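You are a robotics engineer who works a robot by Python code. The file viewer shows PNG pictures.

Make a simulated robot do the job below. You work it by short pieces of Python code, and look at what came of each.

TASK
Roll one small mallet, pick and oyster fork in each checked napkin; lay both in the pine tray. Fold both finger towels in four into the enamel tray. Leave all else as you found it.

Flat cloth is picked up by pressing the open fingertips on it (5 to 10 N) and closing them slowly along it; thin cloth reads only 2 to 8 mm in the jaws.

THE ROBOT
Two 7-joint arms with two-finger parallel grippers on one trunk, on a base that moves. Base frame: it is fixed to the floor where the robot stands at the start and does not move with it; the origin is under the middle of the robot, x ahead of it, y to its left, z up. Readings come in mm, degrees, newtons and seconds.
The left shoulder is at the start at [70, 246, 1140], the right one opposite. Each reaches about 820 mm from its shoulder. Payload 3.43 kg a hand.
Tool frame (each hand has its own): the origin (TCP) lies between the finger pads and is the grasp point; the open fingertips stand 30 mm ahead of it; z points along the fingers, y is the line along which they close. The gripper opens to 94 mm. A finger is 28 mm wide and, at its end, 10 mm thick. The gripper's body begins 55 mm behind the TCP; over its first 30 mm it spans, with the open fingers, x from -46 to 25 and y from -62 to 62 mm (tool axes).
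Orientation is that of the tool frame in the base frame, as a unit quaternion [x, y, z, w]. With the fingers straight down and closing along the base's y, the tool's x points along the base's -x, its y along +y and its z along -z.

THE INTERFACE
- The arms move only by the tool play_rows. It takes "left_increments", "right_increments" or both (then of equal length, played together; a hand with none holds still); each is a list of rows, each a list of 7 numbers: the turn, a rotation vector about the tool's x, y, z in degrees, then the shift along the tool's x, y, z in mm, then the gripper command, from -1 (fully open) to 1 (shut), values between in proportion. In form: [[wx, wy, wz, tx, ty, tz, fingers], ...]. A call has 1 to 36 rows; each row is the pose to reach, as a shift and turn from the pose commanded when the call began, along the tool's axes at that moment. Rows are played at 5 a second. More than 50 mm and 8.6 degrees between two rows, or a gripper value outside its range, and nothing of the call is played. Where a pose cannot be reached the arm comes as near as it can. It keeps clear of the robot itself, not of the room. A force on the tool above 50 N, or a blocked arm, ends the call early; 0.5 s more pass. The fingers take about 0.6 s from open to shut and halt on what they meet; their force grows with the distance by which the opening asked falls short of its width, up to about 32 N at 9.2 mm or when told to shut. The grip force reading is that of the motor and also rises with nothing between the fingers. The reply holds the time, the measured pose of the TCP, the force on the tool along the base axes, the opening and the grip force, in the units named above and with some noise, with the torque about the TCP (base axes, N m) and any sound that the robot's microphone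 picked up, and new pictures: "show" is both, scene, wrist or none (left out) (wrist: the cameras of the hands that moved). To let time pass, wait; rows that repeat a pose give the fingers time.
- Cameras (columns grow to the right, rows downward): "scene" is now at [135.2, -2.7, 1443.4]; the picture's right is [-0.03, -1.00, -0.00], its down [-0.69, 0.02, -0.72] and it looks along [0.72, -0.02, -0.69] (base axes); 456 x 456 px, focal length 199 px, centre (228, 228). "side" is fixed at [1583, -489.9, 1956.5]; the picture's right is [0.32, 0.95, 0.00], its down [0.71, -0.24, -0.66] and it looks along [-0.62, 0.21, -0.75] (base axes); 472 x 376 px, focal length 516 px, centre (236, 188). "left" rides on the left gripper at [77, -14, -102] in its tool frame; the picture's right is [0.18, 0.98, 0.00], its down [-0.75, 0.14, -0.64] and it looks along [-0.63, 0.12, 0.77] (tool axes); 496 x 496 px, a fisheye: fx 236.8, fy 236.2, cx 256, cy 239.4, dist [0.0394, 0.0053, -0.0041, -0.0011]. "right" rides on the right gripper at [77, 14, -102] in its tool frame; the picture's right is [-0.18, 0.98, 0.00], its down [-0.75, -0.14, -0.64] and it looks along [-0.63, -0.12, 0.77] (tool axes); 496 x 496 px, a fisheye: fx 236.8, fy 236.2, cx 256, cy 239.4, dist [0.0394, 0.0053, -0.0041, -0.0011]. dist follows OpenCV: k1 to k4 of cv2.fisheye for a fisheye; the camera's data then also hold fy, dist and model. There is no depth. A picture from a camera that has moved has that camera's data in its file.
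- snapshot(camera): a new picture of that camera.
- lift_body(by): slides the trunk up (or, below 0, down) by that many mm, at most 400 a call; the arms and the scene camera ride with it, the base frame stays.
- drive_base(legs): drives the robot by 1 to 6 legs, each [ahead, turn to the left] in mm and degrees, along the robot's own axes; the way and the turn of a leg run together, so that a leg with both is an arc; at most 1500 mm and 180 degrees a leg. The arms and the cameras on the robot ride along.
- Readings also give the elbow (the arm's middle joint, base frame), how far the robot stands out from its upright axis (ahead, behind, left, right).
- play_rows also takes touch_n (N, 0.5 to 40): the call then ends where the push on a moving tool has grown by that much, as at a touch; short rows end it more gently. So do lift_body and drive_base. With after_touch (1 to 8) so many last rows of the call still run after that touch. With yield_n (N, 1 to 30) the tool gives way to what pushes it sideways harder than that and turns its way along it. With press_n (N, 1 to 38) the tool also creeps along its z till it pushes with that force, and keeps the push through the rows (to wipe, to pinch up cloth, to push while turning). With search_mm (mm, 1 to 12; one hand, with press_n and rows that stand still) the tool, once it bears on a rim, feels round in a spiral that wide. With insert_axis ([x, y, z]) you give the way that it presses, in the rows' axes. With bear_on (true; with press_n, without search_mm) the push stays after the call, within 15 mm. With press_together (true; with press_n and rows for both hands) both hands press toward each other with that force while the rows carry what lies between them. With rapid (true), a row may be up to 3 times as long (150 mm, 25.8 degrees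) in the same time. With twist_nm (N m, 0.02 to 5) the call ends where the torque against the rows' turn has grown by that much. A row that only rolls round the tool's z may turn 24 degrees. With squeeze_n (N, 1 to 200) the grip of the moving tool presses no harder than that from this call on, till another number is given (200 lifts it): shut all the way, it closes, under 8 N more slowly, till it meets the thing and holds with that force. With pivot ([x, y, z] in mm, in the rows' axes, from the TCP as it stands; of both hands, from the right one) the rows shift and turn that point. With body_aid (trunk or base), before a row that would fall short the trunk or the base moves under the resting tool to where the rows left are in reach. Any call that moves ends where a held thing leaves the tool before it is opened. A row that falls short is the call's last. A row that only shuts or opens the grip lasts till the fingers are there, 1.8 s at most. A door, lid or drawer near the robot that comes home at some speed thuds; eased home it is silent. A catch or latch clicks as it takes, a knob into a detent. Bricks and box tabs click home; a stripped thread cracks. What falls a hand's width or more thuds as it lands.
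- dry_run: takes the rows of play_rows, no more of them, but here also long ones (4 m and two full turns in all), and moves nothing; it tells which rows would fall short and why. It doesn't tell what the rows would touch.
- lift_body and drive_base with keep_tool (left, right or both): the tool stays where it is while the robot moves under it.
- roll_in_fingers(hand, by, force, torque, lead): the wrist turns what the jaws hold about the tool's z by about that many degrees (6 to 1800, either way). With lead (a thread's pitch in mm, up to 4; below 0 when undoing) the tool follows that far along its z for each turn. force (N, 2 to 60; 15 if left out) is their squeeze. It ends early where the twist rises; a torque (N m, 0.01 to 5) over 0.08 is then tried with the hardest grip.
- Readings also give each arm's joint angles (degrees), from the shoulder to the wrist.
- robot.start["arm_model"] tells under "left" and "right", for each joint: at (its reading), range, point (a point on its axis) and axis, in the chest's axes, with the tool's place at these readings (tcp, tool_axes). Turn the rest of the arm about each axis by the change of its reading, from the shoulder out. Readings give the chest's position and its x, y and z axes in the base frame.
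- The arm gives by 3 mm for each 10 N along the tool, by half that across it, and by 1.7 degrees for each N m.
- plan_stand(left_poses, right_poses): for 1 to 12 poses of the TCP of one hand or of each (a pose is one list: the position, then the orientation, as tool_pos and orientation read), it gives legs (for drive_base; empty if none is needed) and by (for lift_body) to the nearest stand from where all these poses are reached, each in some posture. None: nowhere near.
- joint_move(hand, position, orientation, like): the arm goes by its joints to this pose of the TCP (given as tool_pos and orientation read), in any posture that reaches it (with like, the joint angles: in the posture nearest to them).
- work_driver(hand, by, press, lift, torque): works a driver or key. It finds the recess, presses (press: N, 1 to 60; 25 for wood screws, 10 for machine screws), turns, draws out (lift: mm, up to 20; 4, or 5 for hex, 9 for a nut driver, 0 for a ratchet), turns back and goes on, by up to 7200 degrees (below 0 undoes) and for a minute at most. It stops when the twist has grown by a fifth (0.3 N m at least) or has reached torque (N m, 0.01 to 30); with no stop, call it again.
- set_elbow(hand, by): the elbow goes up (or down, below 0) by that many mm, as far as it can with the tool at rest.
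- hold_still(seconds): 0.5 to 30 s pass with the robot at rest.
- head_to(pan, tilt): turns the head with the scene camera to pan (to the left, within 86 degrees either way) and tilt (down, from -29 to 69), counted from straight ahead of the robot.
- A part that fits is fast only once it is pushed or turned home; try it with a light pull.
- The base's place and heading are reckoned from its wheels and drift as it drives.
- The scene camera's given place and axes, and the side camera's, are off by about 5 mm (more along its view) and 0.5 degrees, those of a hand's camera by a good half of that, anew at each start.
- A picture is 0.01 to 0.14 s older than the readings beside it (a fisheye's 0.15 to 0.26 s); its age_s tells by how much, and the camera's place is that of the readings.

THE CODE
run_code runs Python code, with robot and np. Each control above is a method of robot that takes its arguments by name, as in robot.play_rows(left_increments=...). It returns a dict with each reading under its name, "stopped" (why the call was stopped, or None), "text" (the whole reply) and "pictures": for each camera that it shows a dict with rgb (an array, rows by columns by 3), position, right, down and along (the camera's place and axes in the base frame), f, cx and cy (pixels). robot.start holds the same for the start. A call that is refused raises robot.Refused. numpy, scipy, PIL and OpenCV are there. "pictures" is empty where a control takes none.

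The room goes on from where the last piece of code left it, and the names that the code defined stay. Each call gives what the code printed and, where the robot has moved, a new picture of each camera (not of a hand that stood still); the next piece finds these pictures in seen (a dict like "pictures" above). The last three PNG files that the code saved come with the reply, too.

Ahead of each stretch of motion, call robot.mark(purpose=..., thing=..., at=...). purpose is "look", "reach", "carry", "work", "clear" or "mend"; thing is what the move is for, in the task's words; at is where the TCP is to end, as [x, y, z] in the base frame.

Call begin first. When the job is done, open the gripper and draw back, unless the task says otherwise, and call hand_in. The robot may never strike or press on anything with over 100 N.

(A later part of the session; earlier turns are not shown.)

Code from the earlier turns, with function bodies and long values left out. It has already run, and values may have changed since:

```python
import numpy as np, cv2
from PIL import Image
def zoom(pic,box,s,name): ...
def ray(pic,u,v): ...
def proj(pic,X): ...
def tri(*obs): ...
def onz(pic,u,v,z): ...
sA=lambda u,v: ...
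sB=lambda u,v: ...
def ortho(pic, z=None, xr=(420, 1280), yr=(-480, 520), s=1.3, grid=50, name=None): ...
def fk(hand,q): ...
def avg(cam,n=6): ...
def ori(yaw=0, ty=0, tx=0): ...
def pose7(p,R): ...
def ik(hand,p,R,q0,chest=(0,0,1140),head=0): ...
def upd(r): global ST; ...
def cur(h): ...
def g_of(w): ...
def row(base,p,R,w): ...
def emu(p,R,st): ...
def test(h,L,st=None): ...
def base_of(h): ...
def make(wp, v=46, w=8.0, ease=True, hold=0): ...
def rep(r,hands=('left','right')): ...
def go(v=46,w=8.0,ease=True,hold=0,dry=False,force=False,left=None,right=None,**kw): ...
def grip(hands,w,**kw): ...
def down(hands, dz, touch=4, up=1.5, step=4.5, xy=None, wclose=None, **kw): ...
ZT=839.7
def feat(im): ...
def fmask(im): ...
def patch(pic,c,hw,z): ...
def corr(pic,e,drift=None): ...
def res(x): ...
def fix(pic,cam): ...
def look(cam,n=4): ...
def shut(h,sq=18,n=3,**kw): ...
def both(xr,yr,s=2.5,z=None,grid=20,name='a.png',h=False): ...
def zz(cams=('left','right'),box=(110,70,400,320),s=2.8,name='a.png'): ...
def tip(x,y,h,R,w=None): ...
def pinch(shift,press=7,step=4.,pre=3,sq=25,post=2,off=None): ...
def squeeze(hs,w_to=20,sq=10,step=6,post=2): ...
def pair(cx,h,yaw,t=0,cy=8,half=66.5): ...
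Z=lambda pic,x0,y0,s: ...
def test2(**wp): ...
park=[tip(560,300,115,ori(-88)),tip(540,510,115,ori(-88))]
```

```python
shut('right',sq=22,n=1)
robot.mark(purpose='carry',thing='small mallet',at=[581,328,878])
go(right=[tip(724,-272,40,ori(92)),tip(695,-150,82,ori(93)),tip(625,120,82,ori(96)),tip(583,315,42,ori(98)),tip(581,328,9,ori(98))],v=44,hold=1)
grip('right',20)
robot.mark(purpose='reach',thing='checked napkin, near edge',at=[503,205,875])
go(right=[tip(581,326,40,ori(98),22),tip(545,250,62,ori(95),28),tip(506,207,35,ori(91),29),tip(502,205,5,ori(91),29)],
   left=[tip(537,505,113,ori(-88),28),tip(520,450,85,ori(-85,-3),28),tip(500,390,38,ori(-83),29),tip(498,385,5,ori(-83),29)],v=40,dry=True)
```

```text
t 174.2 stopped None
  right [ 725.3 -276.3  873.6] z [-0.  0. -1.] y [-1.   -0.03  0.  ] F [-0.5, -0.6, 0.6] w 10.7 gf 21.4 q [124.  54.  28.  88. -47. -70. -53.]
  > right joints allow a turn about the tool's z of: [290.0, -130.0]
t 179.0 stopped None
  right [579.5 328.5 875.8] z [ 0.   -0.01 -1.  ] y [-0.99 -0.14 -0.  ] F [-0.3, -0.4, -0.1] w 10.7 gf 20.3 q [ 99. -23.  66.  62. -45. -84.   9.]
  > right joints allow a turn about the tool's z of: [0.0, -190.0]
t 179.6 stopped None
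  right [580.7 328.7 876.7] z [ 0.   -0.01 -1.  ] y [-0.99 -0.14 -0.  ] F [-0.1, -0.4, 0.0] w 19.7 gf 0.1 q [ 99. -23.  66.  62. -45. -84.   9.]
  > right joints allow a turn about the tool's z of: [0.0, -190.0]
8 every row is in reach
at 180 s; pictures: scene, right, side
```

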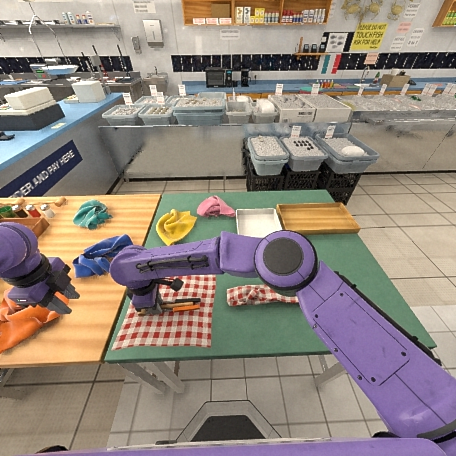

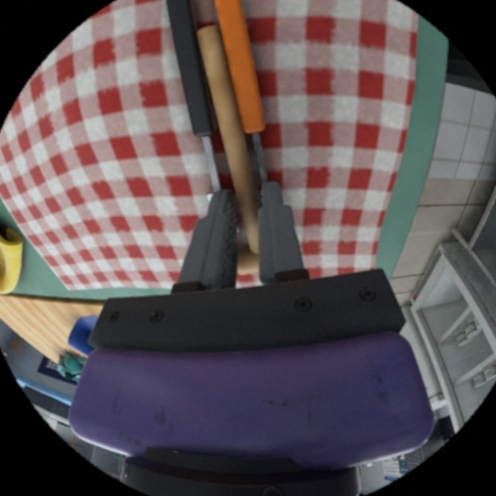

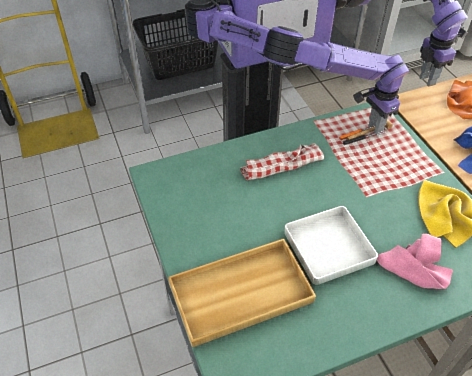

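```python
for ty,tx,yr in [(-30,0,196),(-30,8,200),(-32,12,205)]:
    print(ty,tx,yr,test2(left=[tip(535,500,113,ori(-88)),tip(498,385,40,ori(-84)),tip(498,385,2,ori(-84)),tip(597,397,27,ori(-72,-40)),tip(790,390,40,ori(-86)),tip(790,390,2,ori(-86)),tip(620,360,150,ori(-80)),tip(450,345,20,ori(-74,-18))],
            right=[tip(560,280,60,ori(95)),tip(502,205,40,ori(91)),tip(502,205,2,ori(91)),tip(634,222,18,ori(104,ty,tx)),tip(797,yr,40,ori(90,0,tx)),tip(797,yr,2,ori(90,0,tx)),tip(640,180,150,ori(98)),tip(490,165,20,ori(104,-5))])[:420])
```

```text
-30 0 196 right hand would fall short: row 6 (row 6: joint 2 at its end (1 is at the shoulder); short by 29.0 mm and 0.0 degrees; another posture of the arm reaches the last pose; with body_aid the robot looks for a place from which the rows are in reach)
-30 8 200 every row is in reach
-32 12 205 every row is in reach
at 180 s; pictures: scene, side
```

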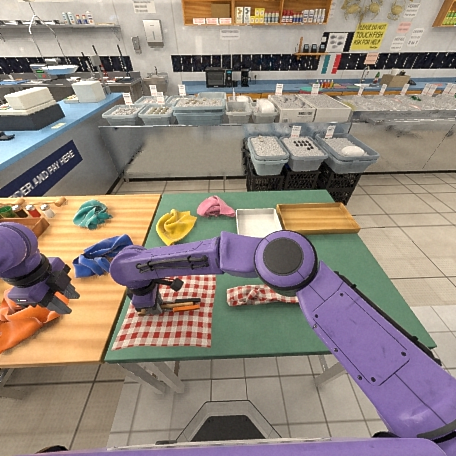

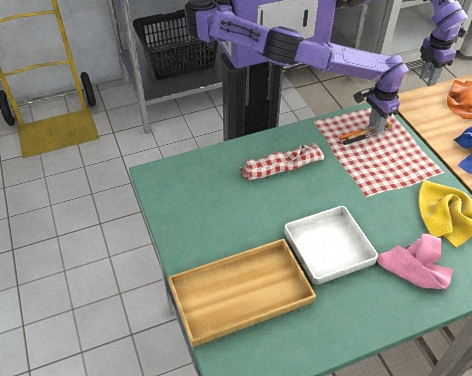

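```python
go(right=[tip(581,326,40,ori(98),22),tip(545,250,62,ori(95),28),tip(506,207,35,ori(90),29),tip(501,205,5,ori(89),29)],
   left=[tip(537,505,113,ori(-88),28),tip(520,450,85,ori(-85,-3),28),tip(500,390,38,ori(-83),29),tip(497,385,5,ori(-83),29)],v=40)
a=ortho(look('left'),xr=(450,630),yr=(280,480),s=4,z=ZT+1,grid=20);b=ortho(look('right'),xr=(450,630),yr=(110,310),s=4,z=ZT+1,grid=20)
Image.fromarray(np.hstack([a,b])).save('a.png')
```

```text
t 181.7 stopped None
  left [496.8 384.6 874.6] z [-0. -0. -1.] y [ 0.99  0.12 -0.  ] F [0.2, 0.2, 0.2] w 27.8 gf 0.0 q [133.  74.  28. 141. -75. -82.  -0.]
  right [500.5 204.1 874. ] z [ 0.    0.01 -1.  ] y [-1.    0.01 -0.  ] F [-0.3, -0.2, 0.0] w 29.6 gf 0.0 q [112.  -2.  62. 108. -56. -66.  31.]
  > left joints allow a turn about the tool's z of: [170.0, -300.0]
  > right joints allow a turn about the tool's z of: [110.0, -220.0]
at 182 s; pictures: scene, right, left, side, a.png
```

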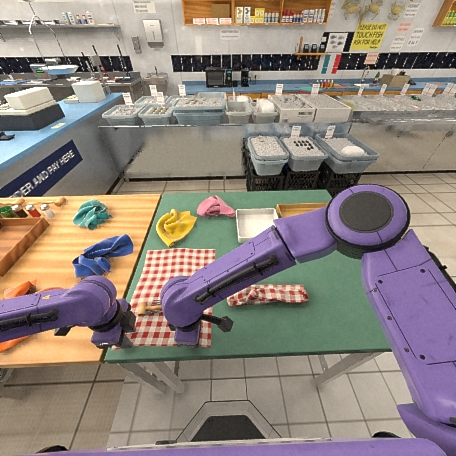

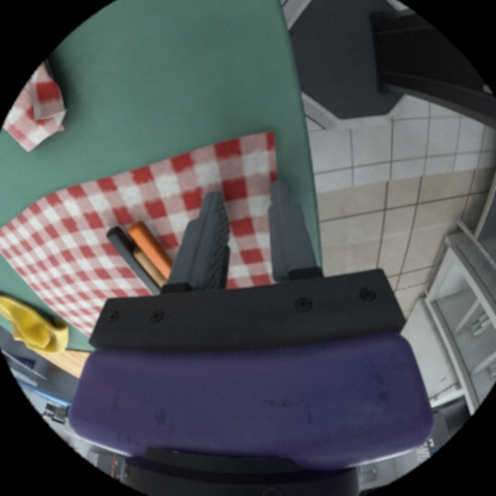

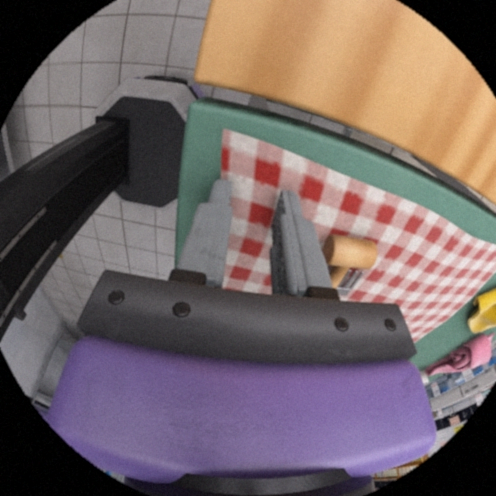

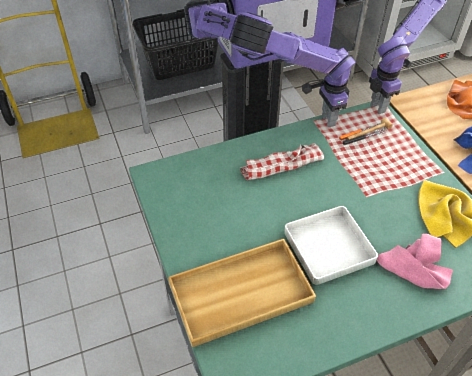

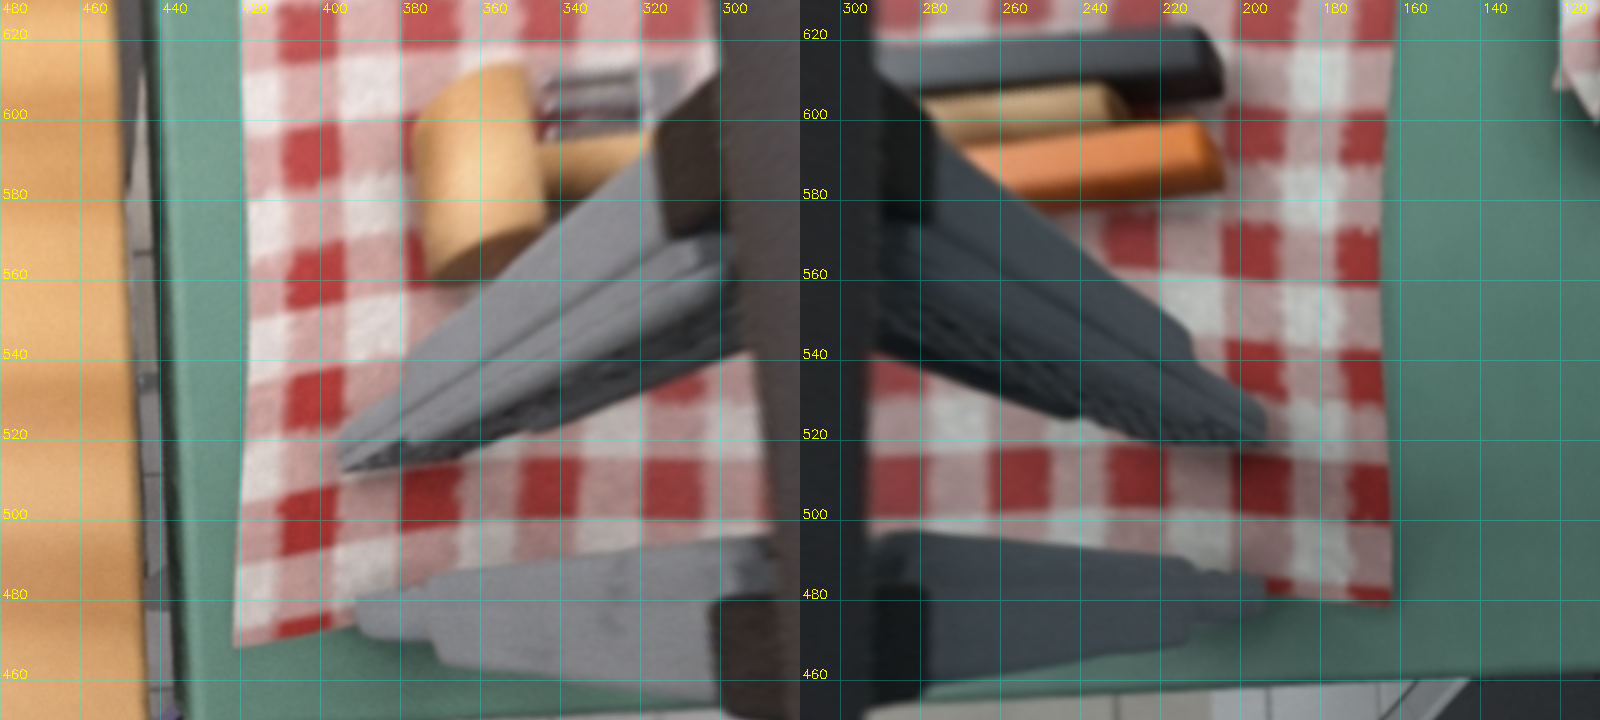

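```python
robot.mark(purpose='work',thing='checked napkin: pinch the near edge',at=[511,204,871])
r=pinch({'left':(11,1.3),'right':(11,0)},post=2)
zz(box=(100,60,400,300),s=2.6,name='a.png')
```

```text
t 184.4 stopped None
  left [506.3 385.1 871.1] z [-0. -0. -1.] y [ 0.99  0.12 -0.  ] F [-1.6, -0.5, 7.7] w 1.8 gf 32.3 q [132.  72.  29. 138. -74. -80.  -2.]
  right [510.9 204.7 871. ] z [-0.    0.01 -1.  ] y [-1.    0.01  0.  ] F [-1.7, 0.3, 6.4] w 1.9 gf 31.8 q [112.  -2.  61. 105. -56. -66.  29.]
  > left joints allow a turn about the tool's z of: [170.0, -180.0]
  > right joints allow a turn about the tool's z of: [110.0, -220.0]
at 184 s; pictures: scene, right, left, side, a.png
```

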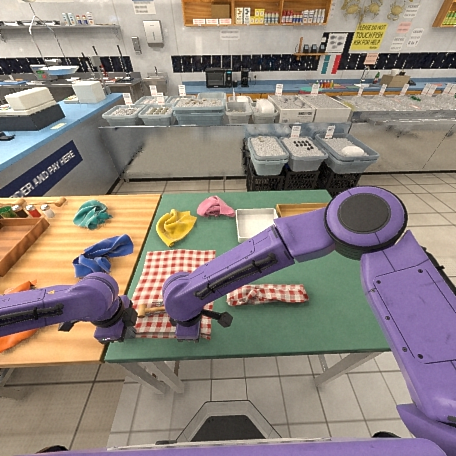

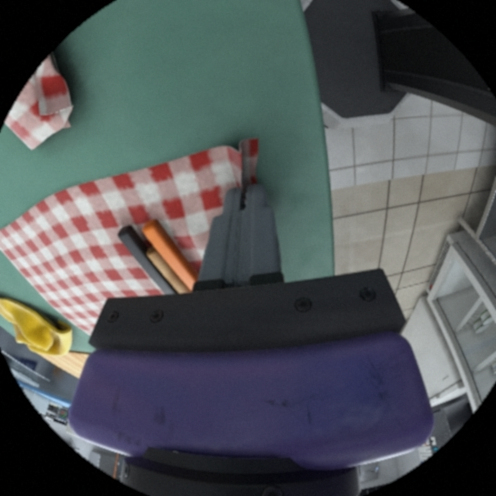

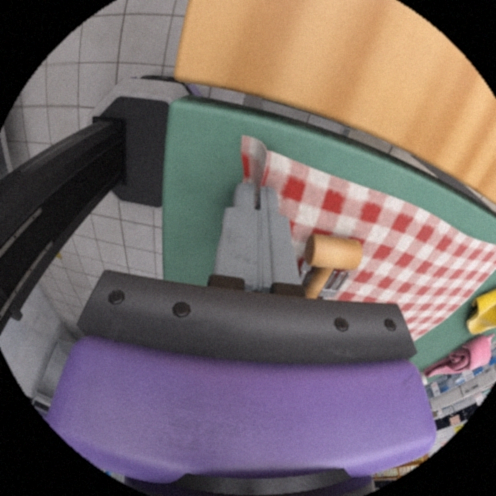

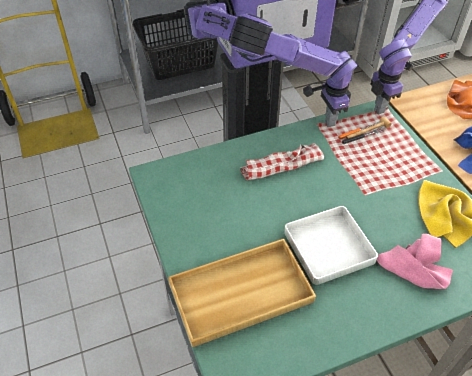

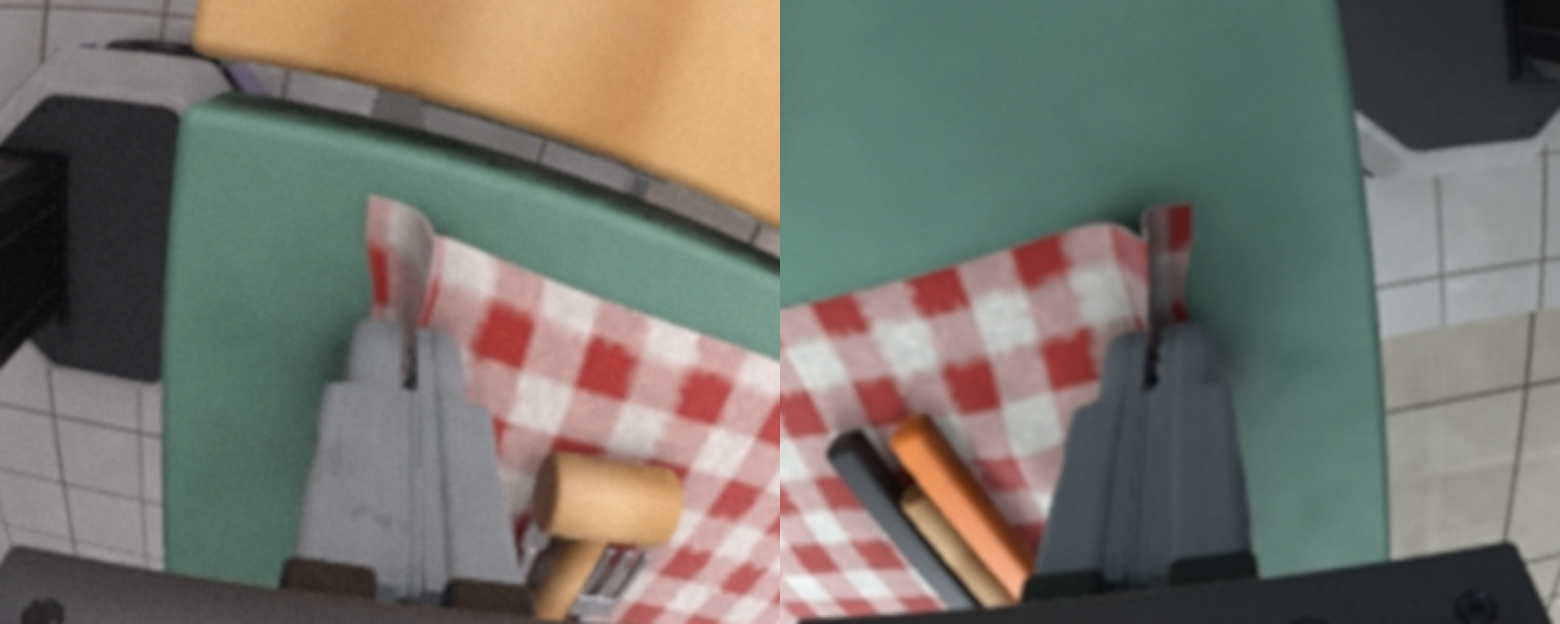

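```python
L=[tip(509,385.5,15,ori(-82,-3)),tip(523,387,40,ori(-80,-13)),tip(552,391,54,ori(-78,-27)),tip(581,394.5,45,ori(-75,-40)),tip(598,396.5,30,ori(-73,-48))]
Rr=[tip(514,205.5,18,ori(90,-2)),tip(535,209,52,ori(93,-10,2)),tip(575,214.5,68,ori(97,-20,5)),tip(615,220,48,ori(101,-29,7)),tip(635,223,22,ori(103,-34,8))]
robot.mark(purpose='work',thing='checked napkin: roll the near edge over the tools',at=[float(v) for v in Rr[-1][0]])
go(left=L,right=Rr,v=26,w=6)
zz(box=(90,40,420,320),s=2.4);sc=look('scene');zoom(sc,(100,245,230,340),9,'b.png')
```

```text
t 187.0 stopped None
  left [622.  397.  887.2] z [-0.74  0.   -0.67] y [ 0.64  0.3  -0.71] F [1.3, -3.8, 1.9] w 1.9 gf 32.4 q [ 108.   26.   34.   73.    6. -122.  -12.]
  right [652.6 219.3 883.3] z [-0.56  0.11 -0.82] y [-0.81 -0.29  0.51] F [-0.6, -0.9, 0.4] w 1.9 gf 32.0 q [  87.  -10.   72.   41.  -11. -113.  -19.]
  > left joints allow a turn about the tool's z of: [200.0, -220.0]
  > right joints allow a turn about the tool's z of: [210.0, -190.0]
at 187 s; pictures: scene, right, left, side, a.png, b.png
```

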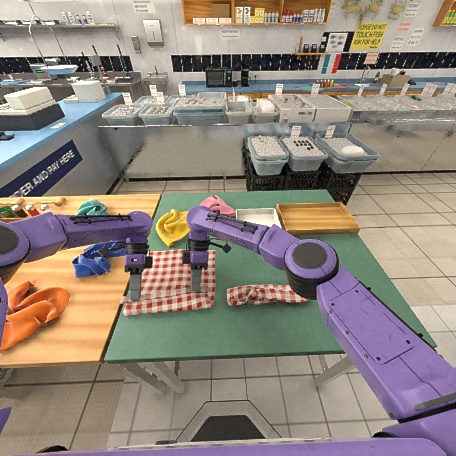

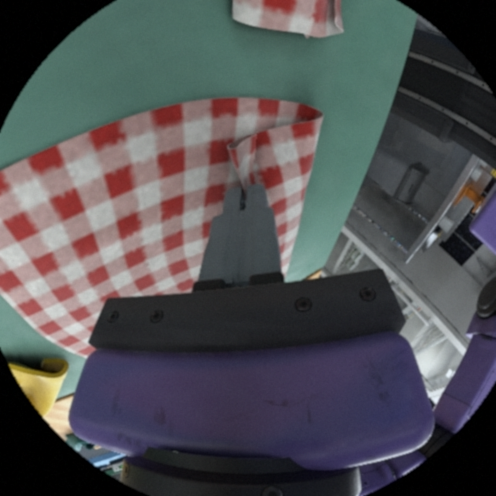

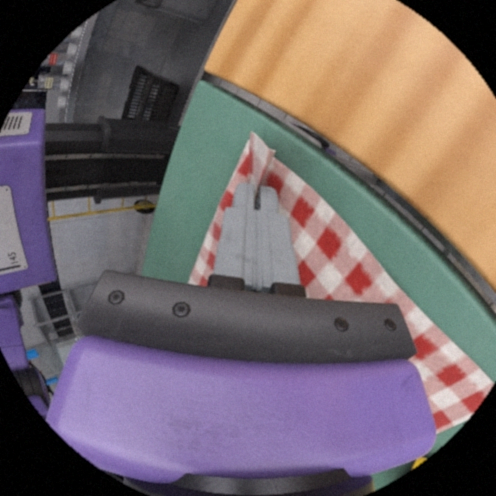

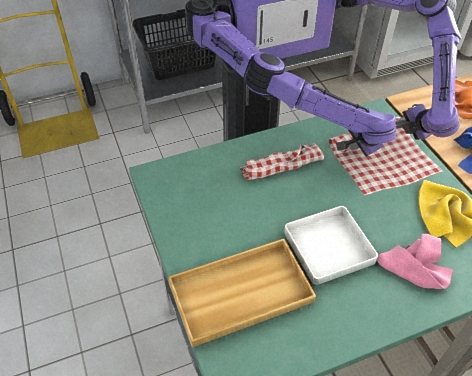

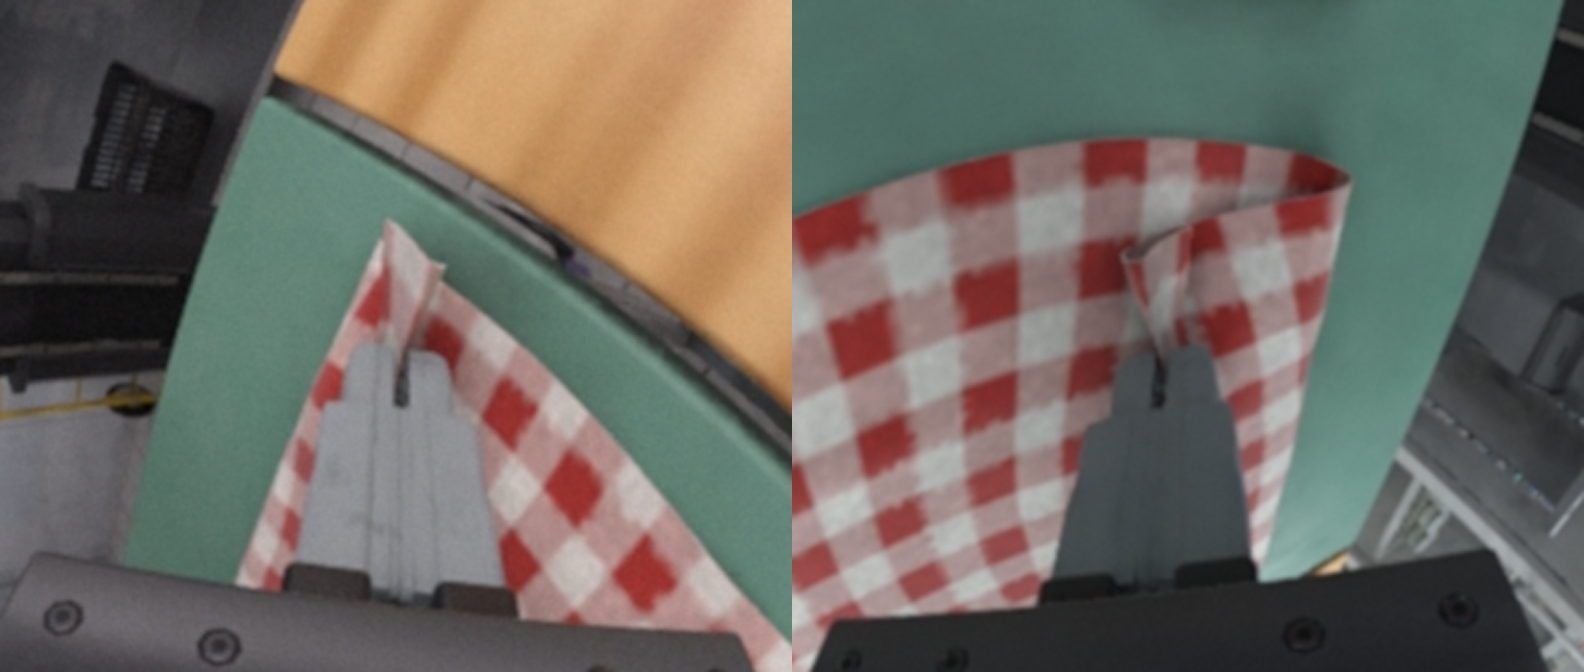

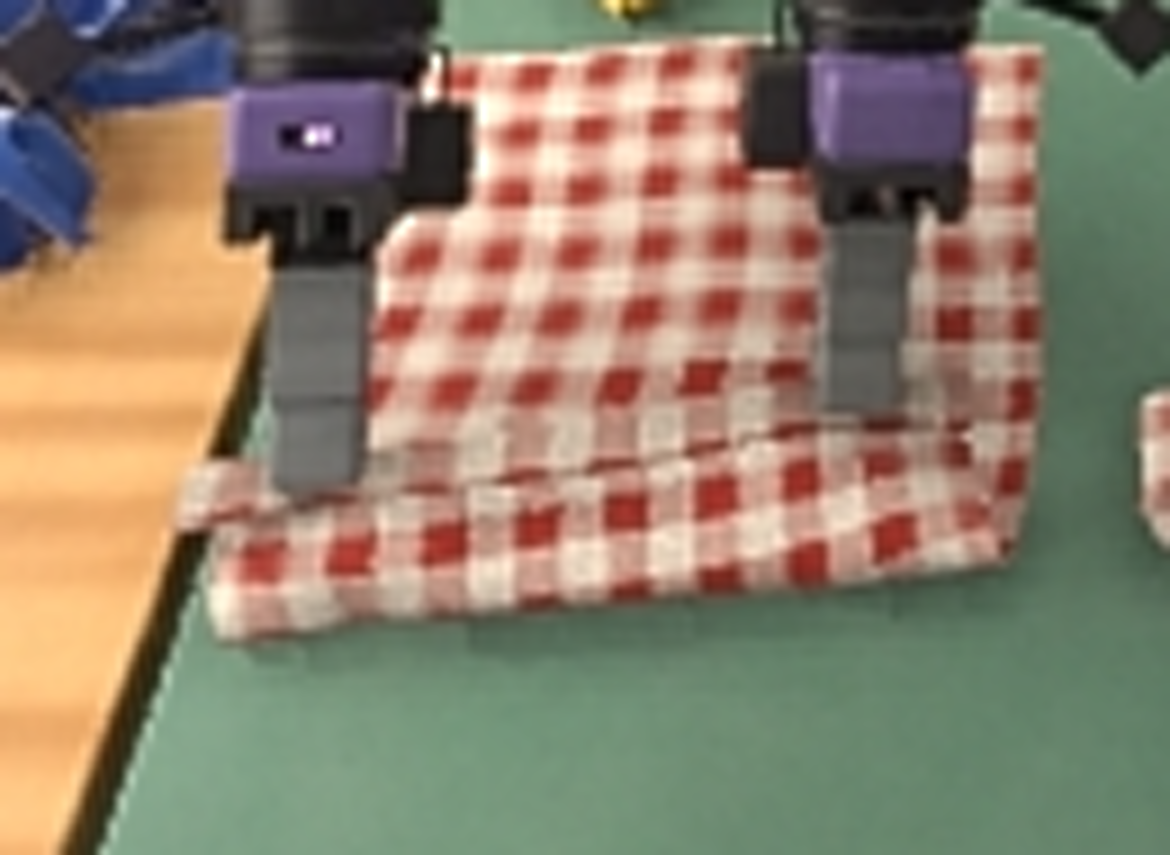

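```python
robot.mark(purpose='clear',thing='checked napkin, near edge',at=[680,220,895])
grip(['left','right'],13)
robot.mark(purpose='reach',thing='checked napkin, far edge',at=[799,198,875])
go(left=[tip(622,397,25,ori(-74,-46),14),tip(710,396,48,ori(-80,-15),28),tip(786,393,32,ori(-84,0),29),tip(793,392,4.5,ori(-84,0),29)],
   right=[tip(660,221,21,ori(102,-30,8),14),tip(735,210,48,ori(95,-7,8),28),tip(793,201,32,ori(90,0,8),29),tip(799,200,6,ori(90,0,8),29)],v=36,w=6.5)
zz(box=(60,60,440,320),s=2.1)
sc=look('scene');zoom(sc,(100,235,230,330),9,'b.png')
```

```text
t 187.6 stopped None
  left [622.  397.5 887.2] z [-0.74  0.   -0.67] y [ 0.64  0.3  -0.71] F [1.2, -3.6, 2.4] w 13.0 gf 0.0 q [ 108.   26.   34.   73.    5. -122.  -12.]
  right [652.6 219.9 882.9] z [-0.56  0.11 -0.82] y [-0.81 -0.29  0.51] F [-0.9, -1.6, 0.3] w 13.0 gf 0.1 q [  87.  -10.   72.   41.  -11. -113.  -19.]
  > left joints allow a turn about the tool's z of: [200.0, -220.0]
  > right joints allow a turn about the tool's z of: [210.0, -190.0]
t 190.4 stopped None
  left [792.5 392.1 873.7] z [-0.01 -0.   -1.  ] y [ 0.99  0.1  -0.01] F [0.5, 0.3, 0.3] w 27.2 gf 0.1 q [104.  28.  48.  64. -39. -78. -40.]
  right [799.1 195.6 874.8] z [-0.01  0.15 -0.99] y [-1.    0.    0.01] F [-0.6, -0.8, 0.5] w 29.0 gf 0.0 q [ 88. -14.  65.  26. -36. -87. -26.]
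  > left joints allow a turn about the tool's z of: [140.0, -250.0]
  > right joints allow a turn about the tool's z of: [200.0, -150.0]
at 190 s; pictures: scene, right, left, side, a.png, b.png
```

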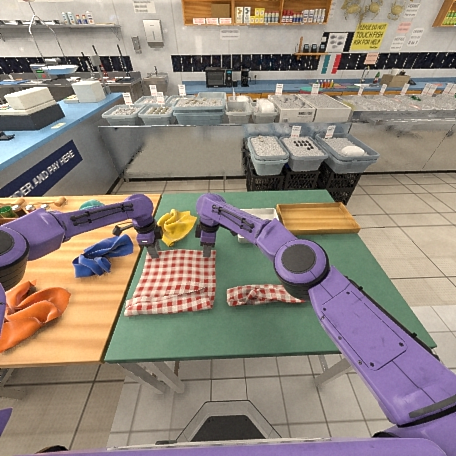

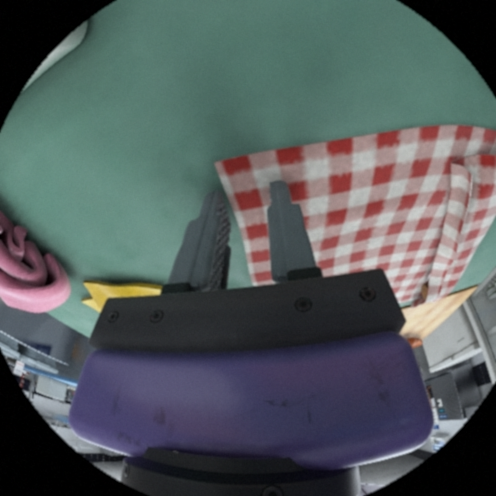

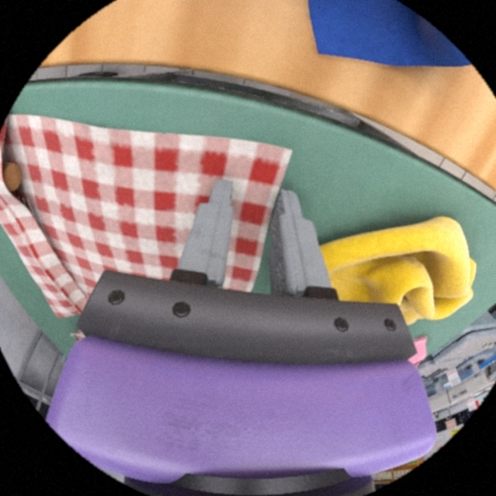

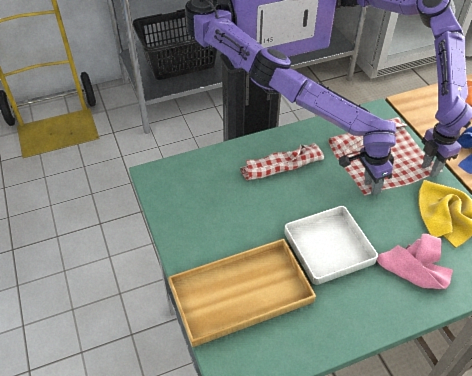

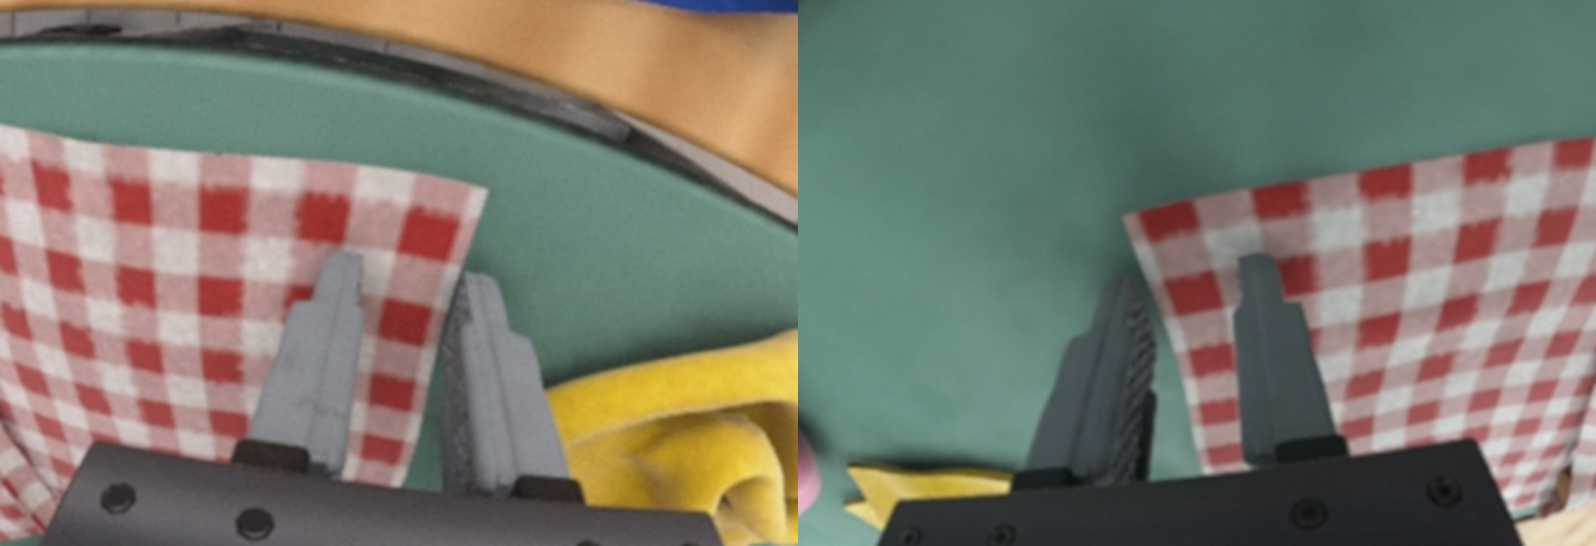

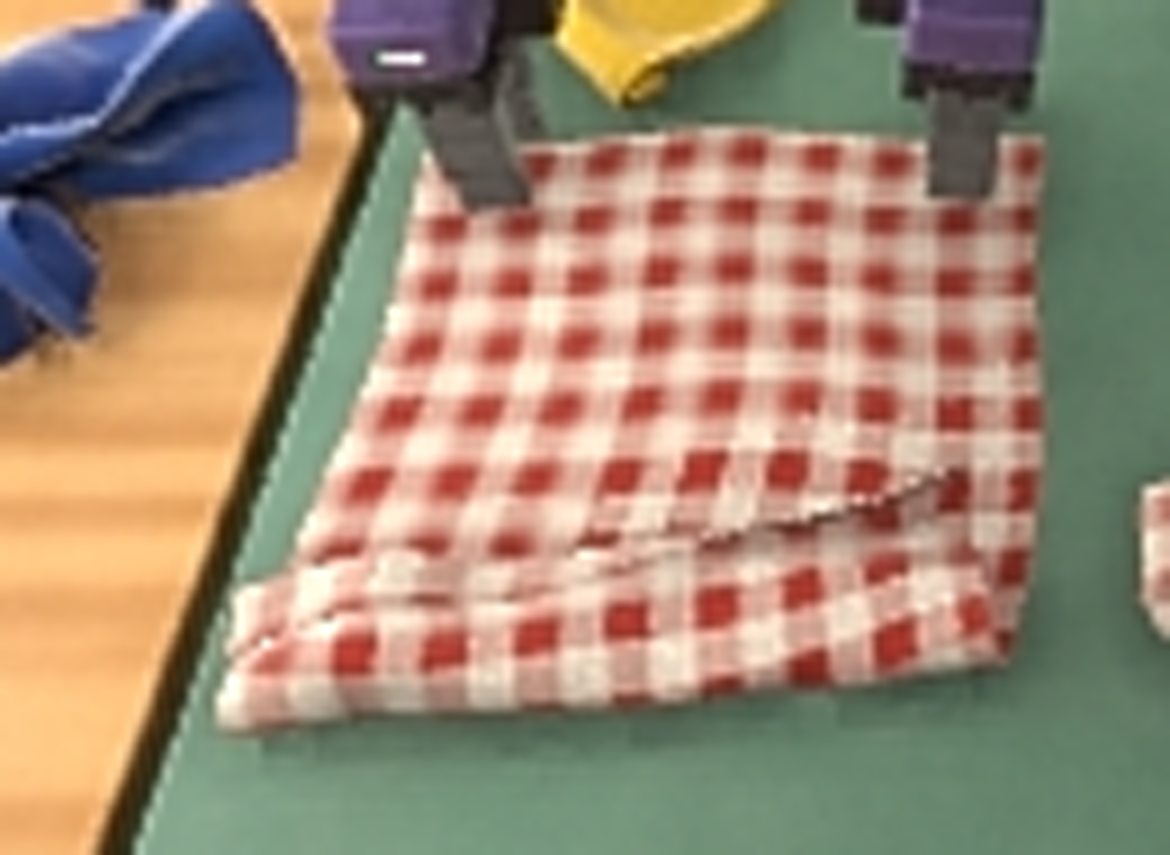

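```python
robot.mark(purpose='work',thing='checked napkin: pinch the far edge',at=[783,196,871])
r=pinch({'left':(-10,-1),'right':(-10,0)},off={'left':(-5,0),'right':(-6.5,0)})
zz(box=(60,60,440,320),s=2.1)
```

```text
t 193.1 stopped None
  left [777.6 390.6 871. ] z [ 0.  0. -1.] y [0.99 0.11 0.  ] F [2.2, -0.5, 7.3] w 1.8 gf 31.9 q [106.  30.  46.  70. -41. -75. -38.]
  right [782.4 195.5 872.3] z [-0.    0.15 -0.99] y [-1.  0.  0.] F [1.0, 0.0, 7.0] w 1.9 gf 32.0 q [ 92.  -8.  63.  40. -38. -81. -22.]
  > left joints allow a turn about the tool's z of: [140.0, -250.0]
  > right joints allow a turn about the tool's z of: [210.0, -150.0]
at 193 s; pictures: scene, right, left, side, a.png
```

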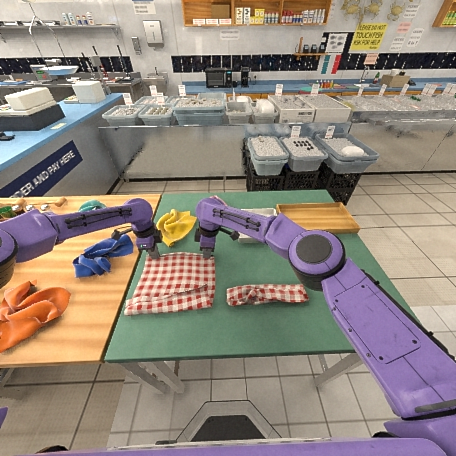

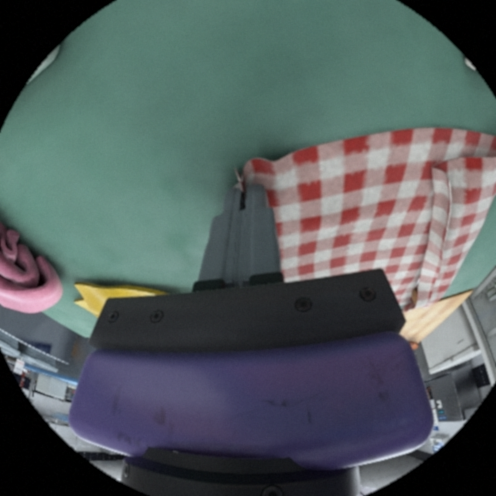

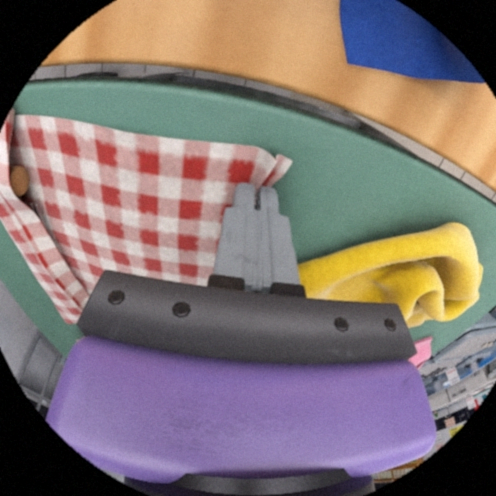

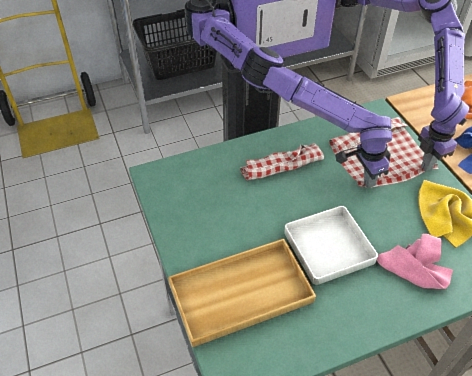

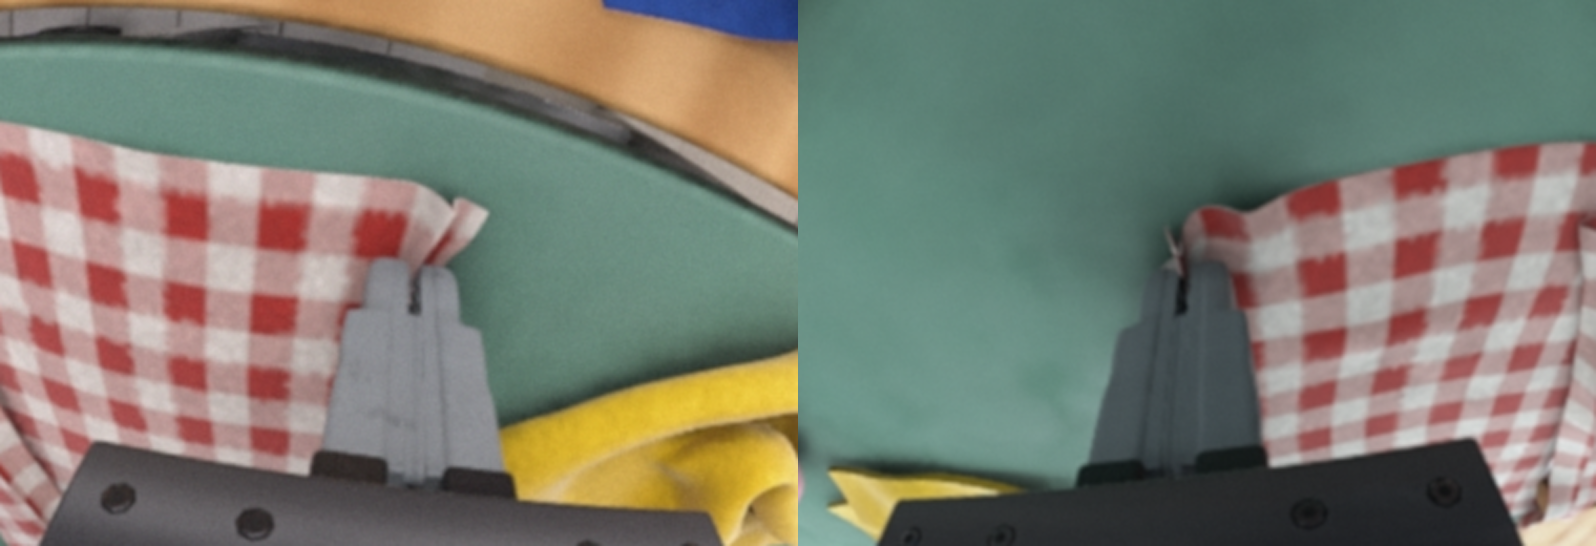

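```python
prof=[(.015,25,0),(.13,105,.05),(.36,158,.2),(.62,160,.45),(.86,112,.8),(.98,45,1),(1,15,1)]
L=[tip(778-325*f,390.6-46*f,h,ori(-84+10*f,-18*max(0,(k-.2)/.8))) for f,h,k in prof]
Rr=[tip(782.5-297*f,200-42*f,h*.9,ori(90+13*f,-4*k,8*(1-k))) for f,h,k in prof]
robot.mark(purpose='work',thing='checked napkin: wind the far end over the bundle',at=[float(v) for v in Rr[-1][0]])
go(left=L,right=Rr,v=32,w=6)
zz(box=(60,60,440,320),s=2.1)
zoom(avg('side'),(290,70,450,200),7,'b.png');ortho(look('side'),xr=(420,680),yr=(100,460),s=3,z=ZT+15,grid=20,name='c.png');
```

```text
t 197.0 stopped None
  left [462.5 346.2 881.5] z [-0.31 -0.   -0.95] y [ 0.91  0.27 -0.3 ] F [1.2, -2.2, 1.2] w 1.8 gf 32.1 q [134.  52.  27. 136. -49. -74.   3.]
  right [487.8 157.9 880.1] z [-0.07  0.   -1.  ] y [-0.97 -0.23  0.07] F [-0.5, 0.3, 0.1] w 1.9 gf 32.2 q [117.   4.  58. 116. -53. -62.  12.]
  > left joints allow a turn about the tool's z of: [190.0, -250.0]
  > right joints allow a turn about the tool's z of: [130.0, -210.0]
at 197 s; pictures: scene, right, left, side, a.png, b.png, c.png
```

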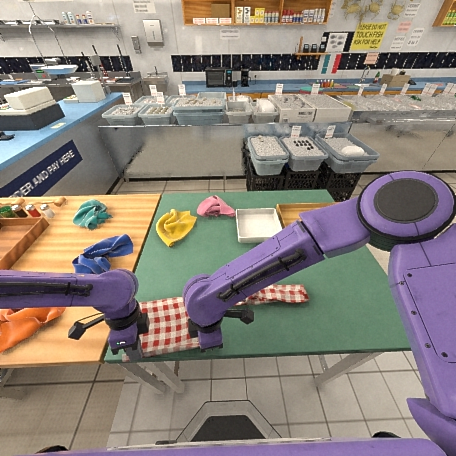

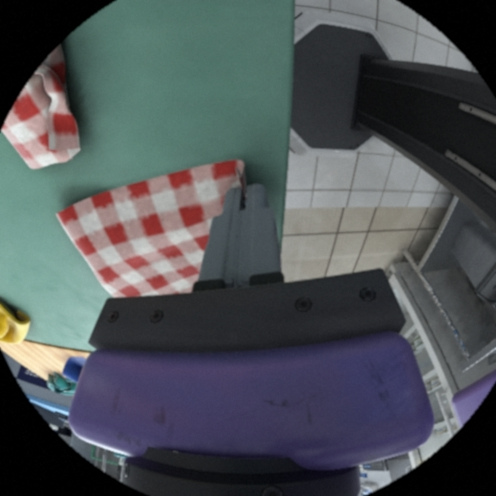

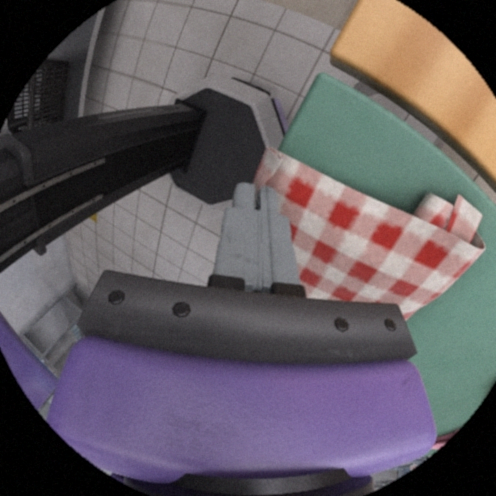

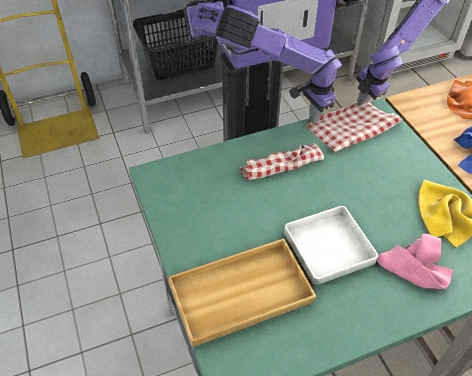

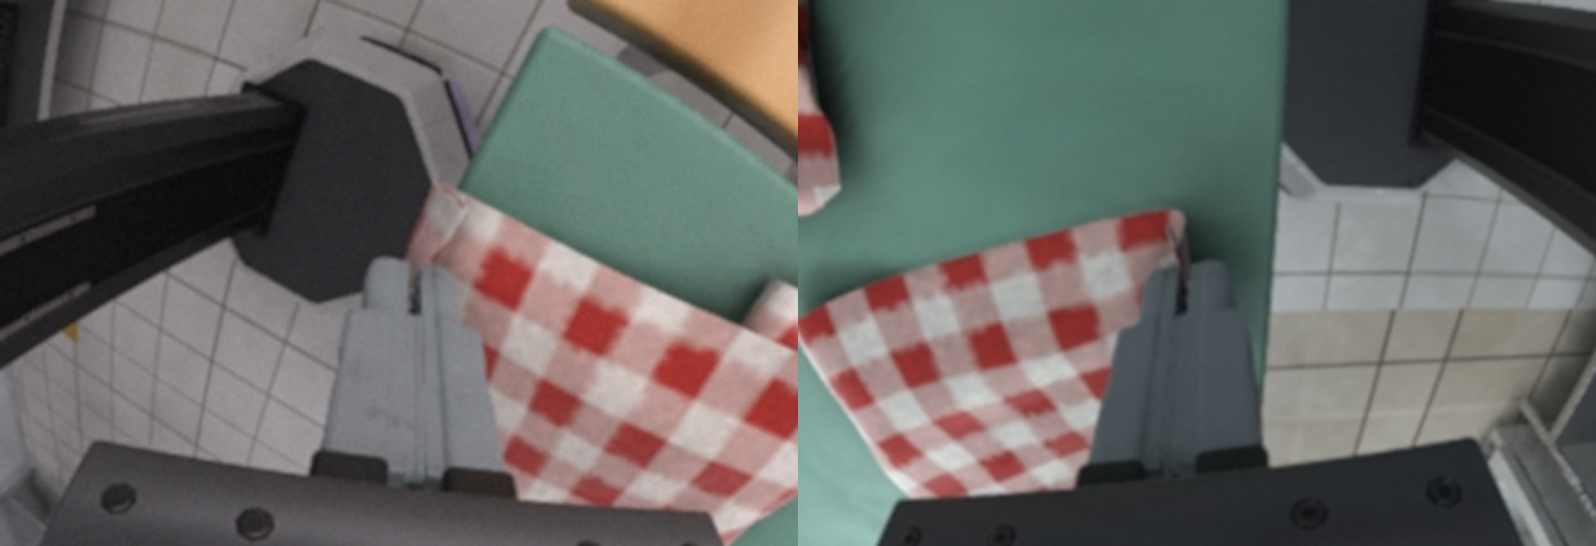

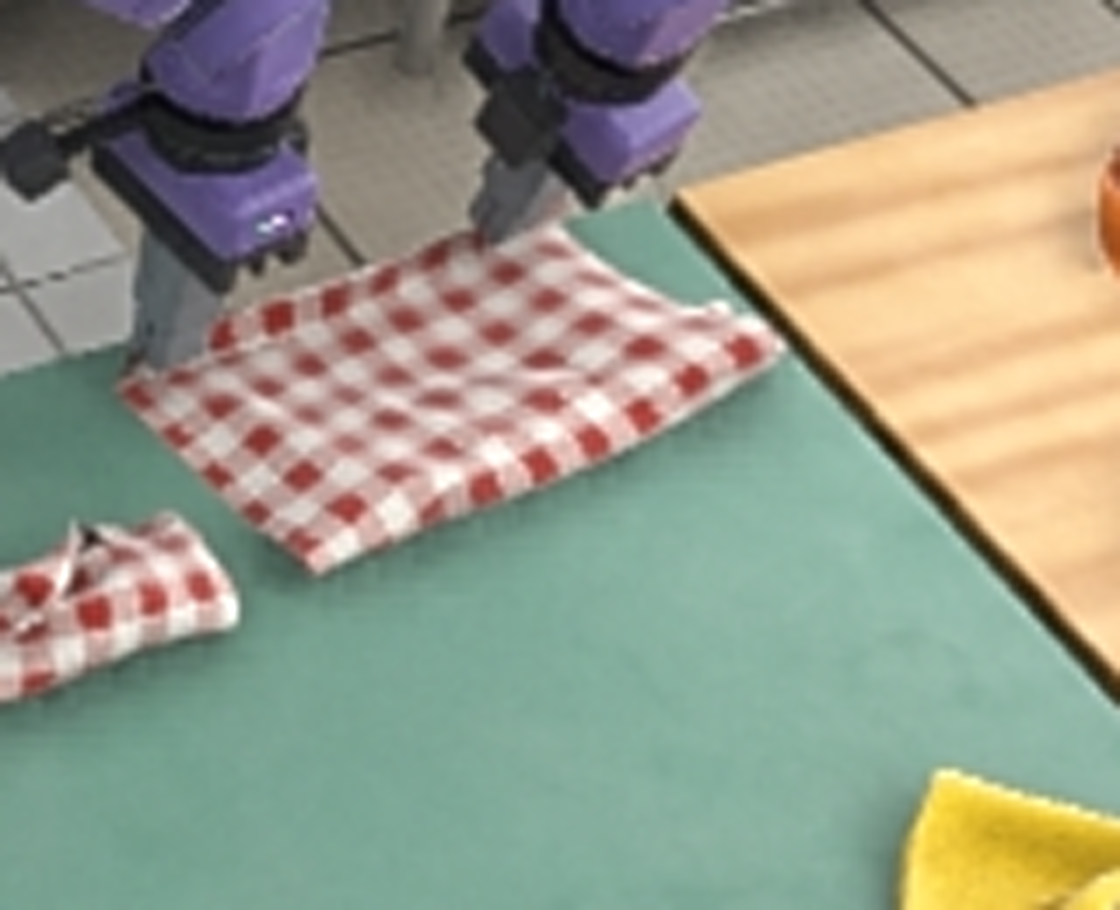

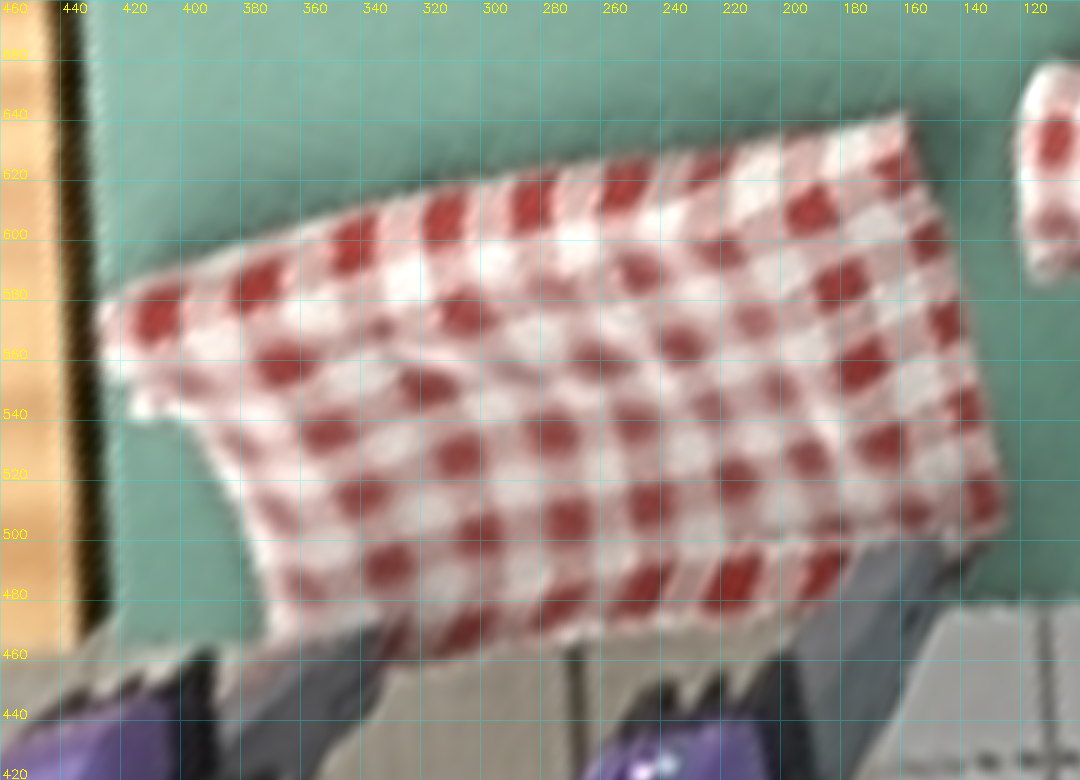

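```python
robot.mark(purpose='clear',thing='checked napkin, far edge',at=[485,158,905])
grip(['left','right'],14)
robot.mark(purpose='reach',thing='second napkin roll',at=[597,243,873])
go(left=[tip(450,346,40,ori(-74,-19),16),tip(515,360,66,ori(-78,-7),55),tip(574,375,45,ori(-81),72)],
   right=[tip(482,158,38,ori(103,-4),16),tip(540,205,66,ori(101,-2),55),tip(596,243,45,ori(99),72)],v=40,w=6)
l=look('left');rr=look('right')
a=ortho(l,xr=(430,680),yr=(260,470),s=3.3,z=ZT+18,grid=20);b=ortho(rr,xr=(430,680),yr=(110,320),s=3.3,z=ZT+12,grid=20)
Image.fromarray(np.hstack([a,b])).save('a.png')
```

```text
t 197.6 stopped None
  left [462.4 346.2 881.5] z [-0.31 -0.   -0.95] y [ 0.91  0.27 -0.3 ] F [1.0, -1.5, 1.1] w 13.8 gf 0.0 q [134.  52.  27. 136. -49. -74.   3.]
  right [487.7 157.8 879.9] z [-0.07  0.   -1.  ] y [-0.97 -0.22  0.07] F [-0.3, -0.5, 0.3] w 13.9 gf 0.0 q [117.   4.  58. 116. -53. -62.  12.]
  > left joints allow a turn about the tool's z of: [190.0, -250.0]
  > right joints allow a turn about the tool's z of: [130.0, -210.0]
t 199.6 stopped None
  left [573.7 374.7 914.4] z [-0.01  0.01 -1.  ] y [ 0.99  0.16 -0.01] F [0.1, 0.0, 0.3] w 71.0 gf 0.1 q [136.  55.  32. 126. -58. -74.  -7.]
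  right [595.6 243.2 914.4] z [-0. -0. -1.] y [-0.99 -0.16  0.  ] F [-0.4, -0.7, 0.1] w 70.4 gf 0.0 q [112.  -7.  62.  84. -41. -76.   4.]
  > left joints allow a turn about the tool's z of: [170.0, -270.0]
  > right joints allow a turn about the tool's z of: [90.0, -200.0]
at 200 s; pictures: scene, right, left, side, a.png
```

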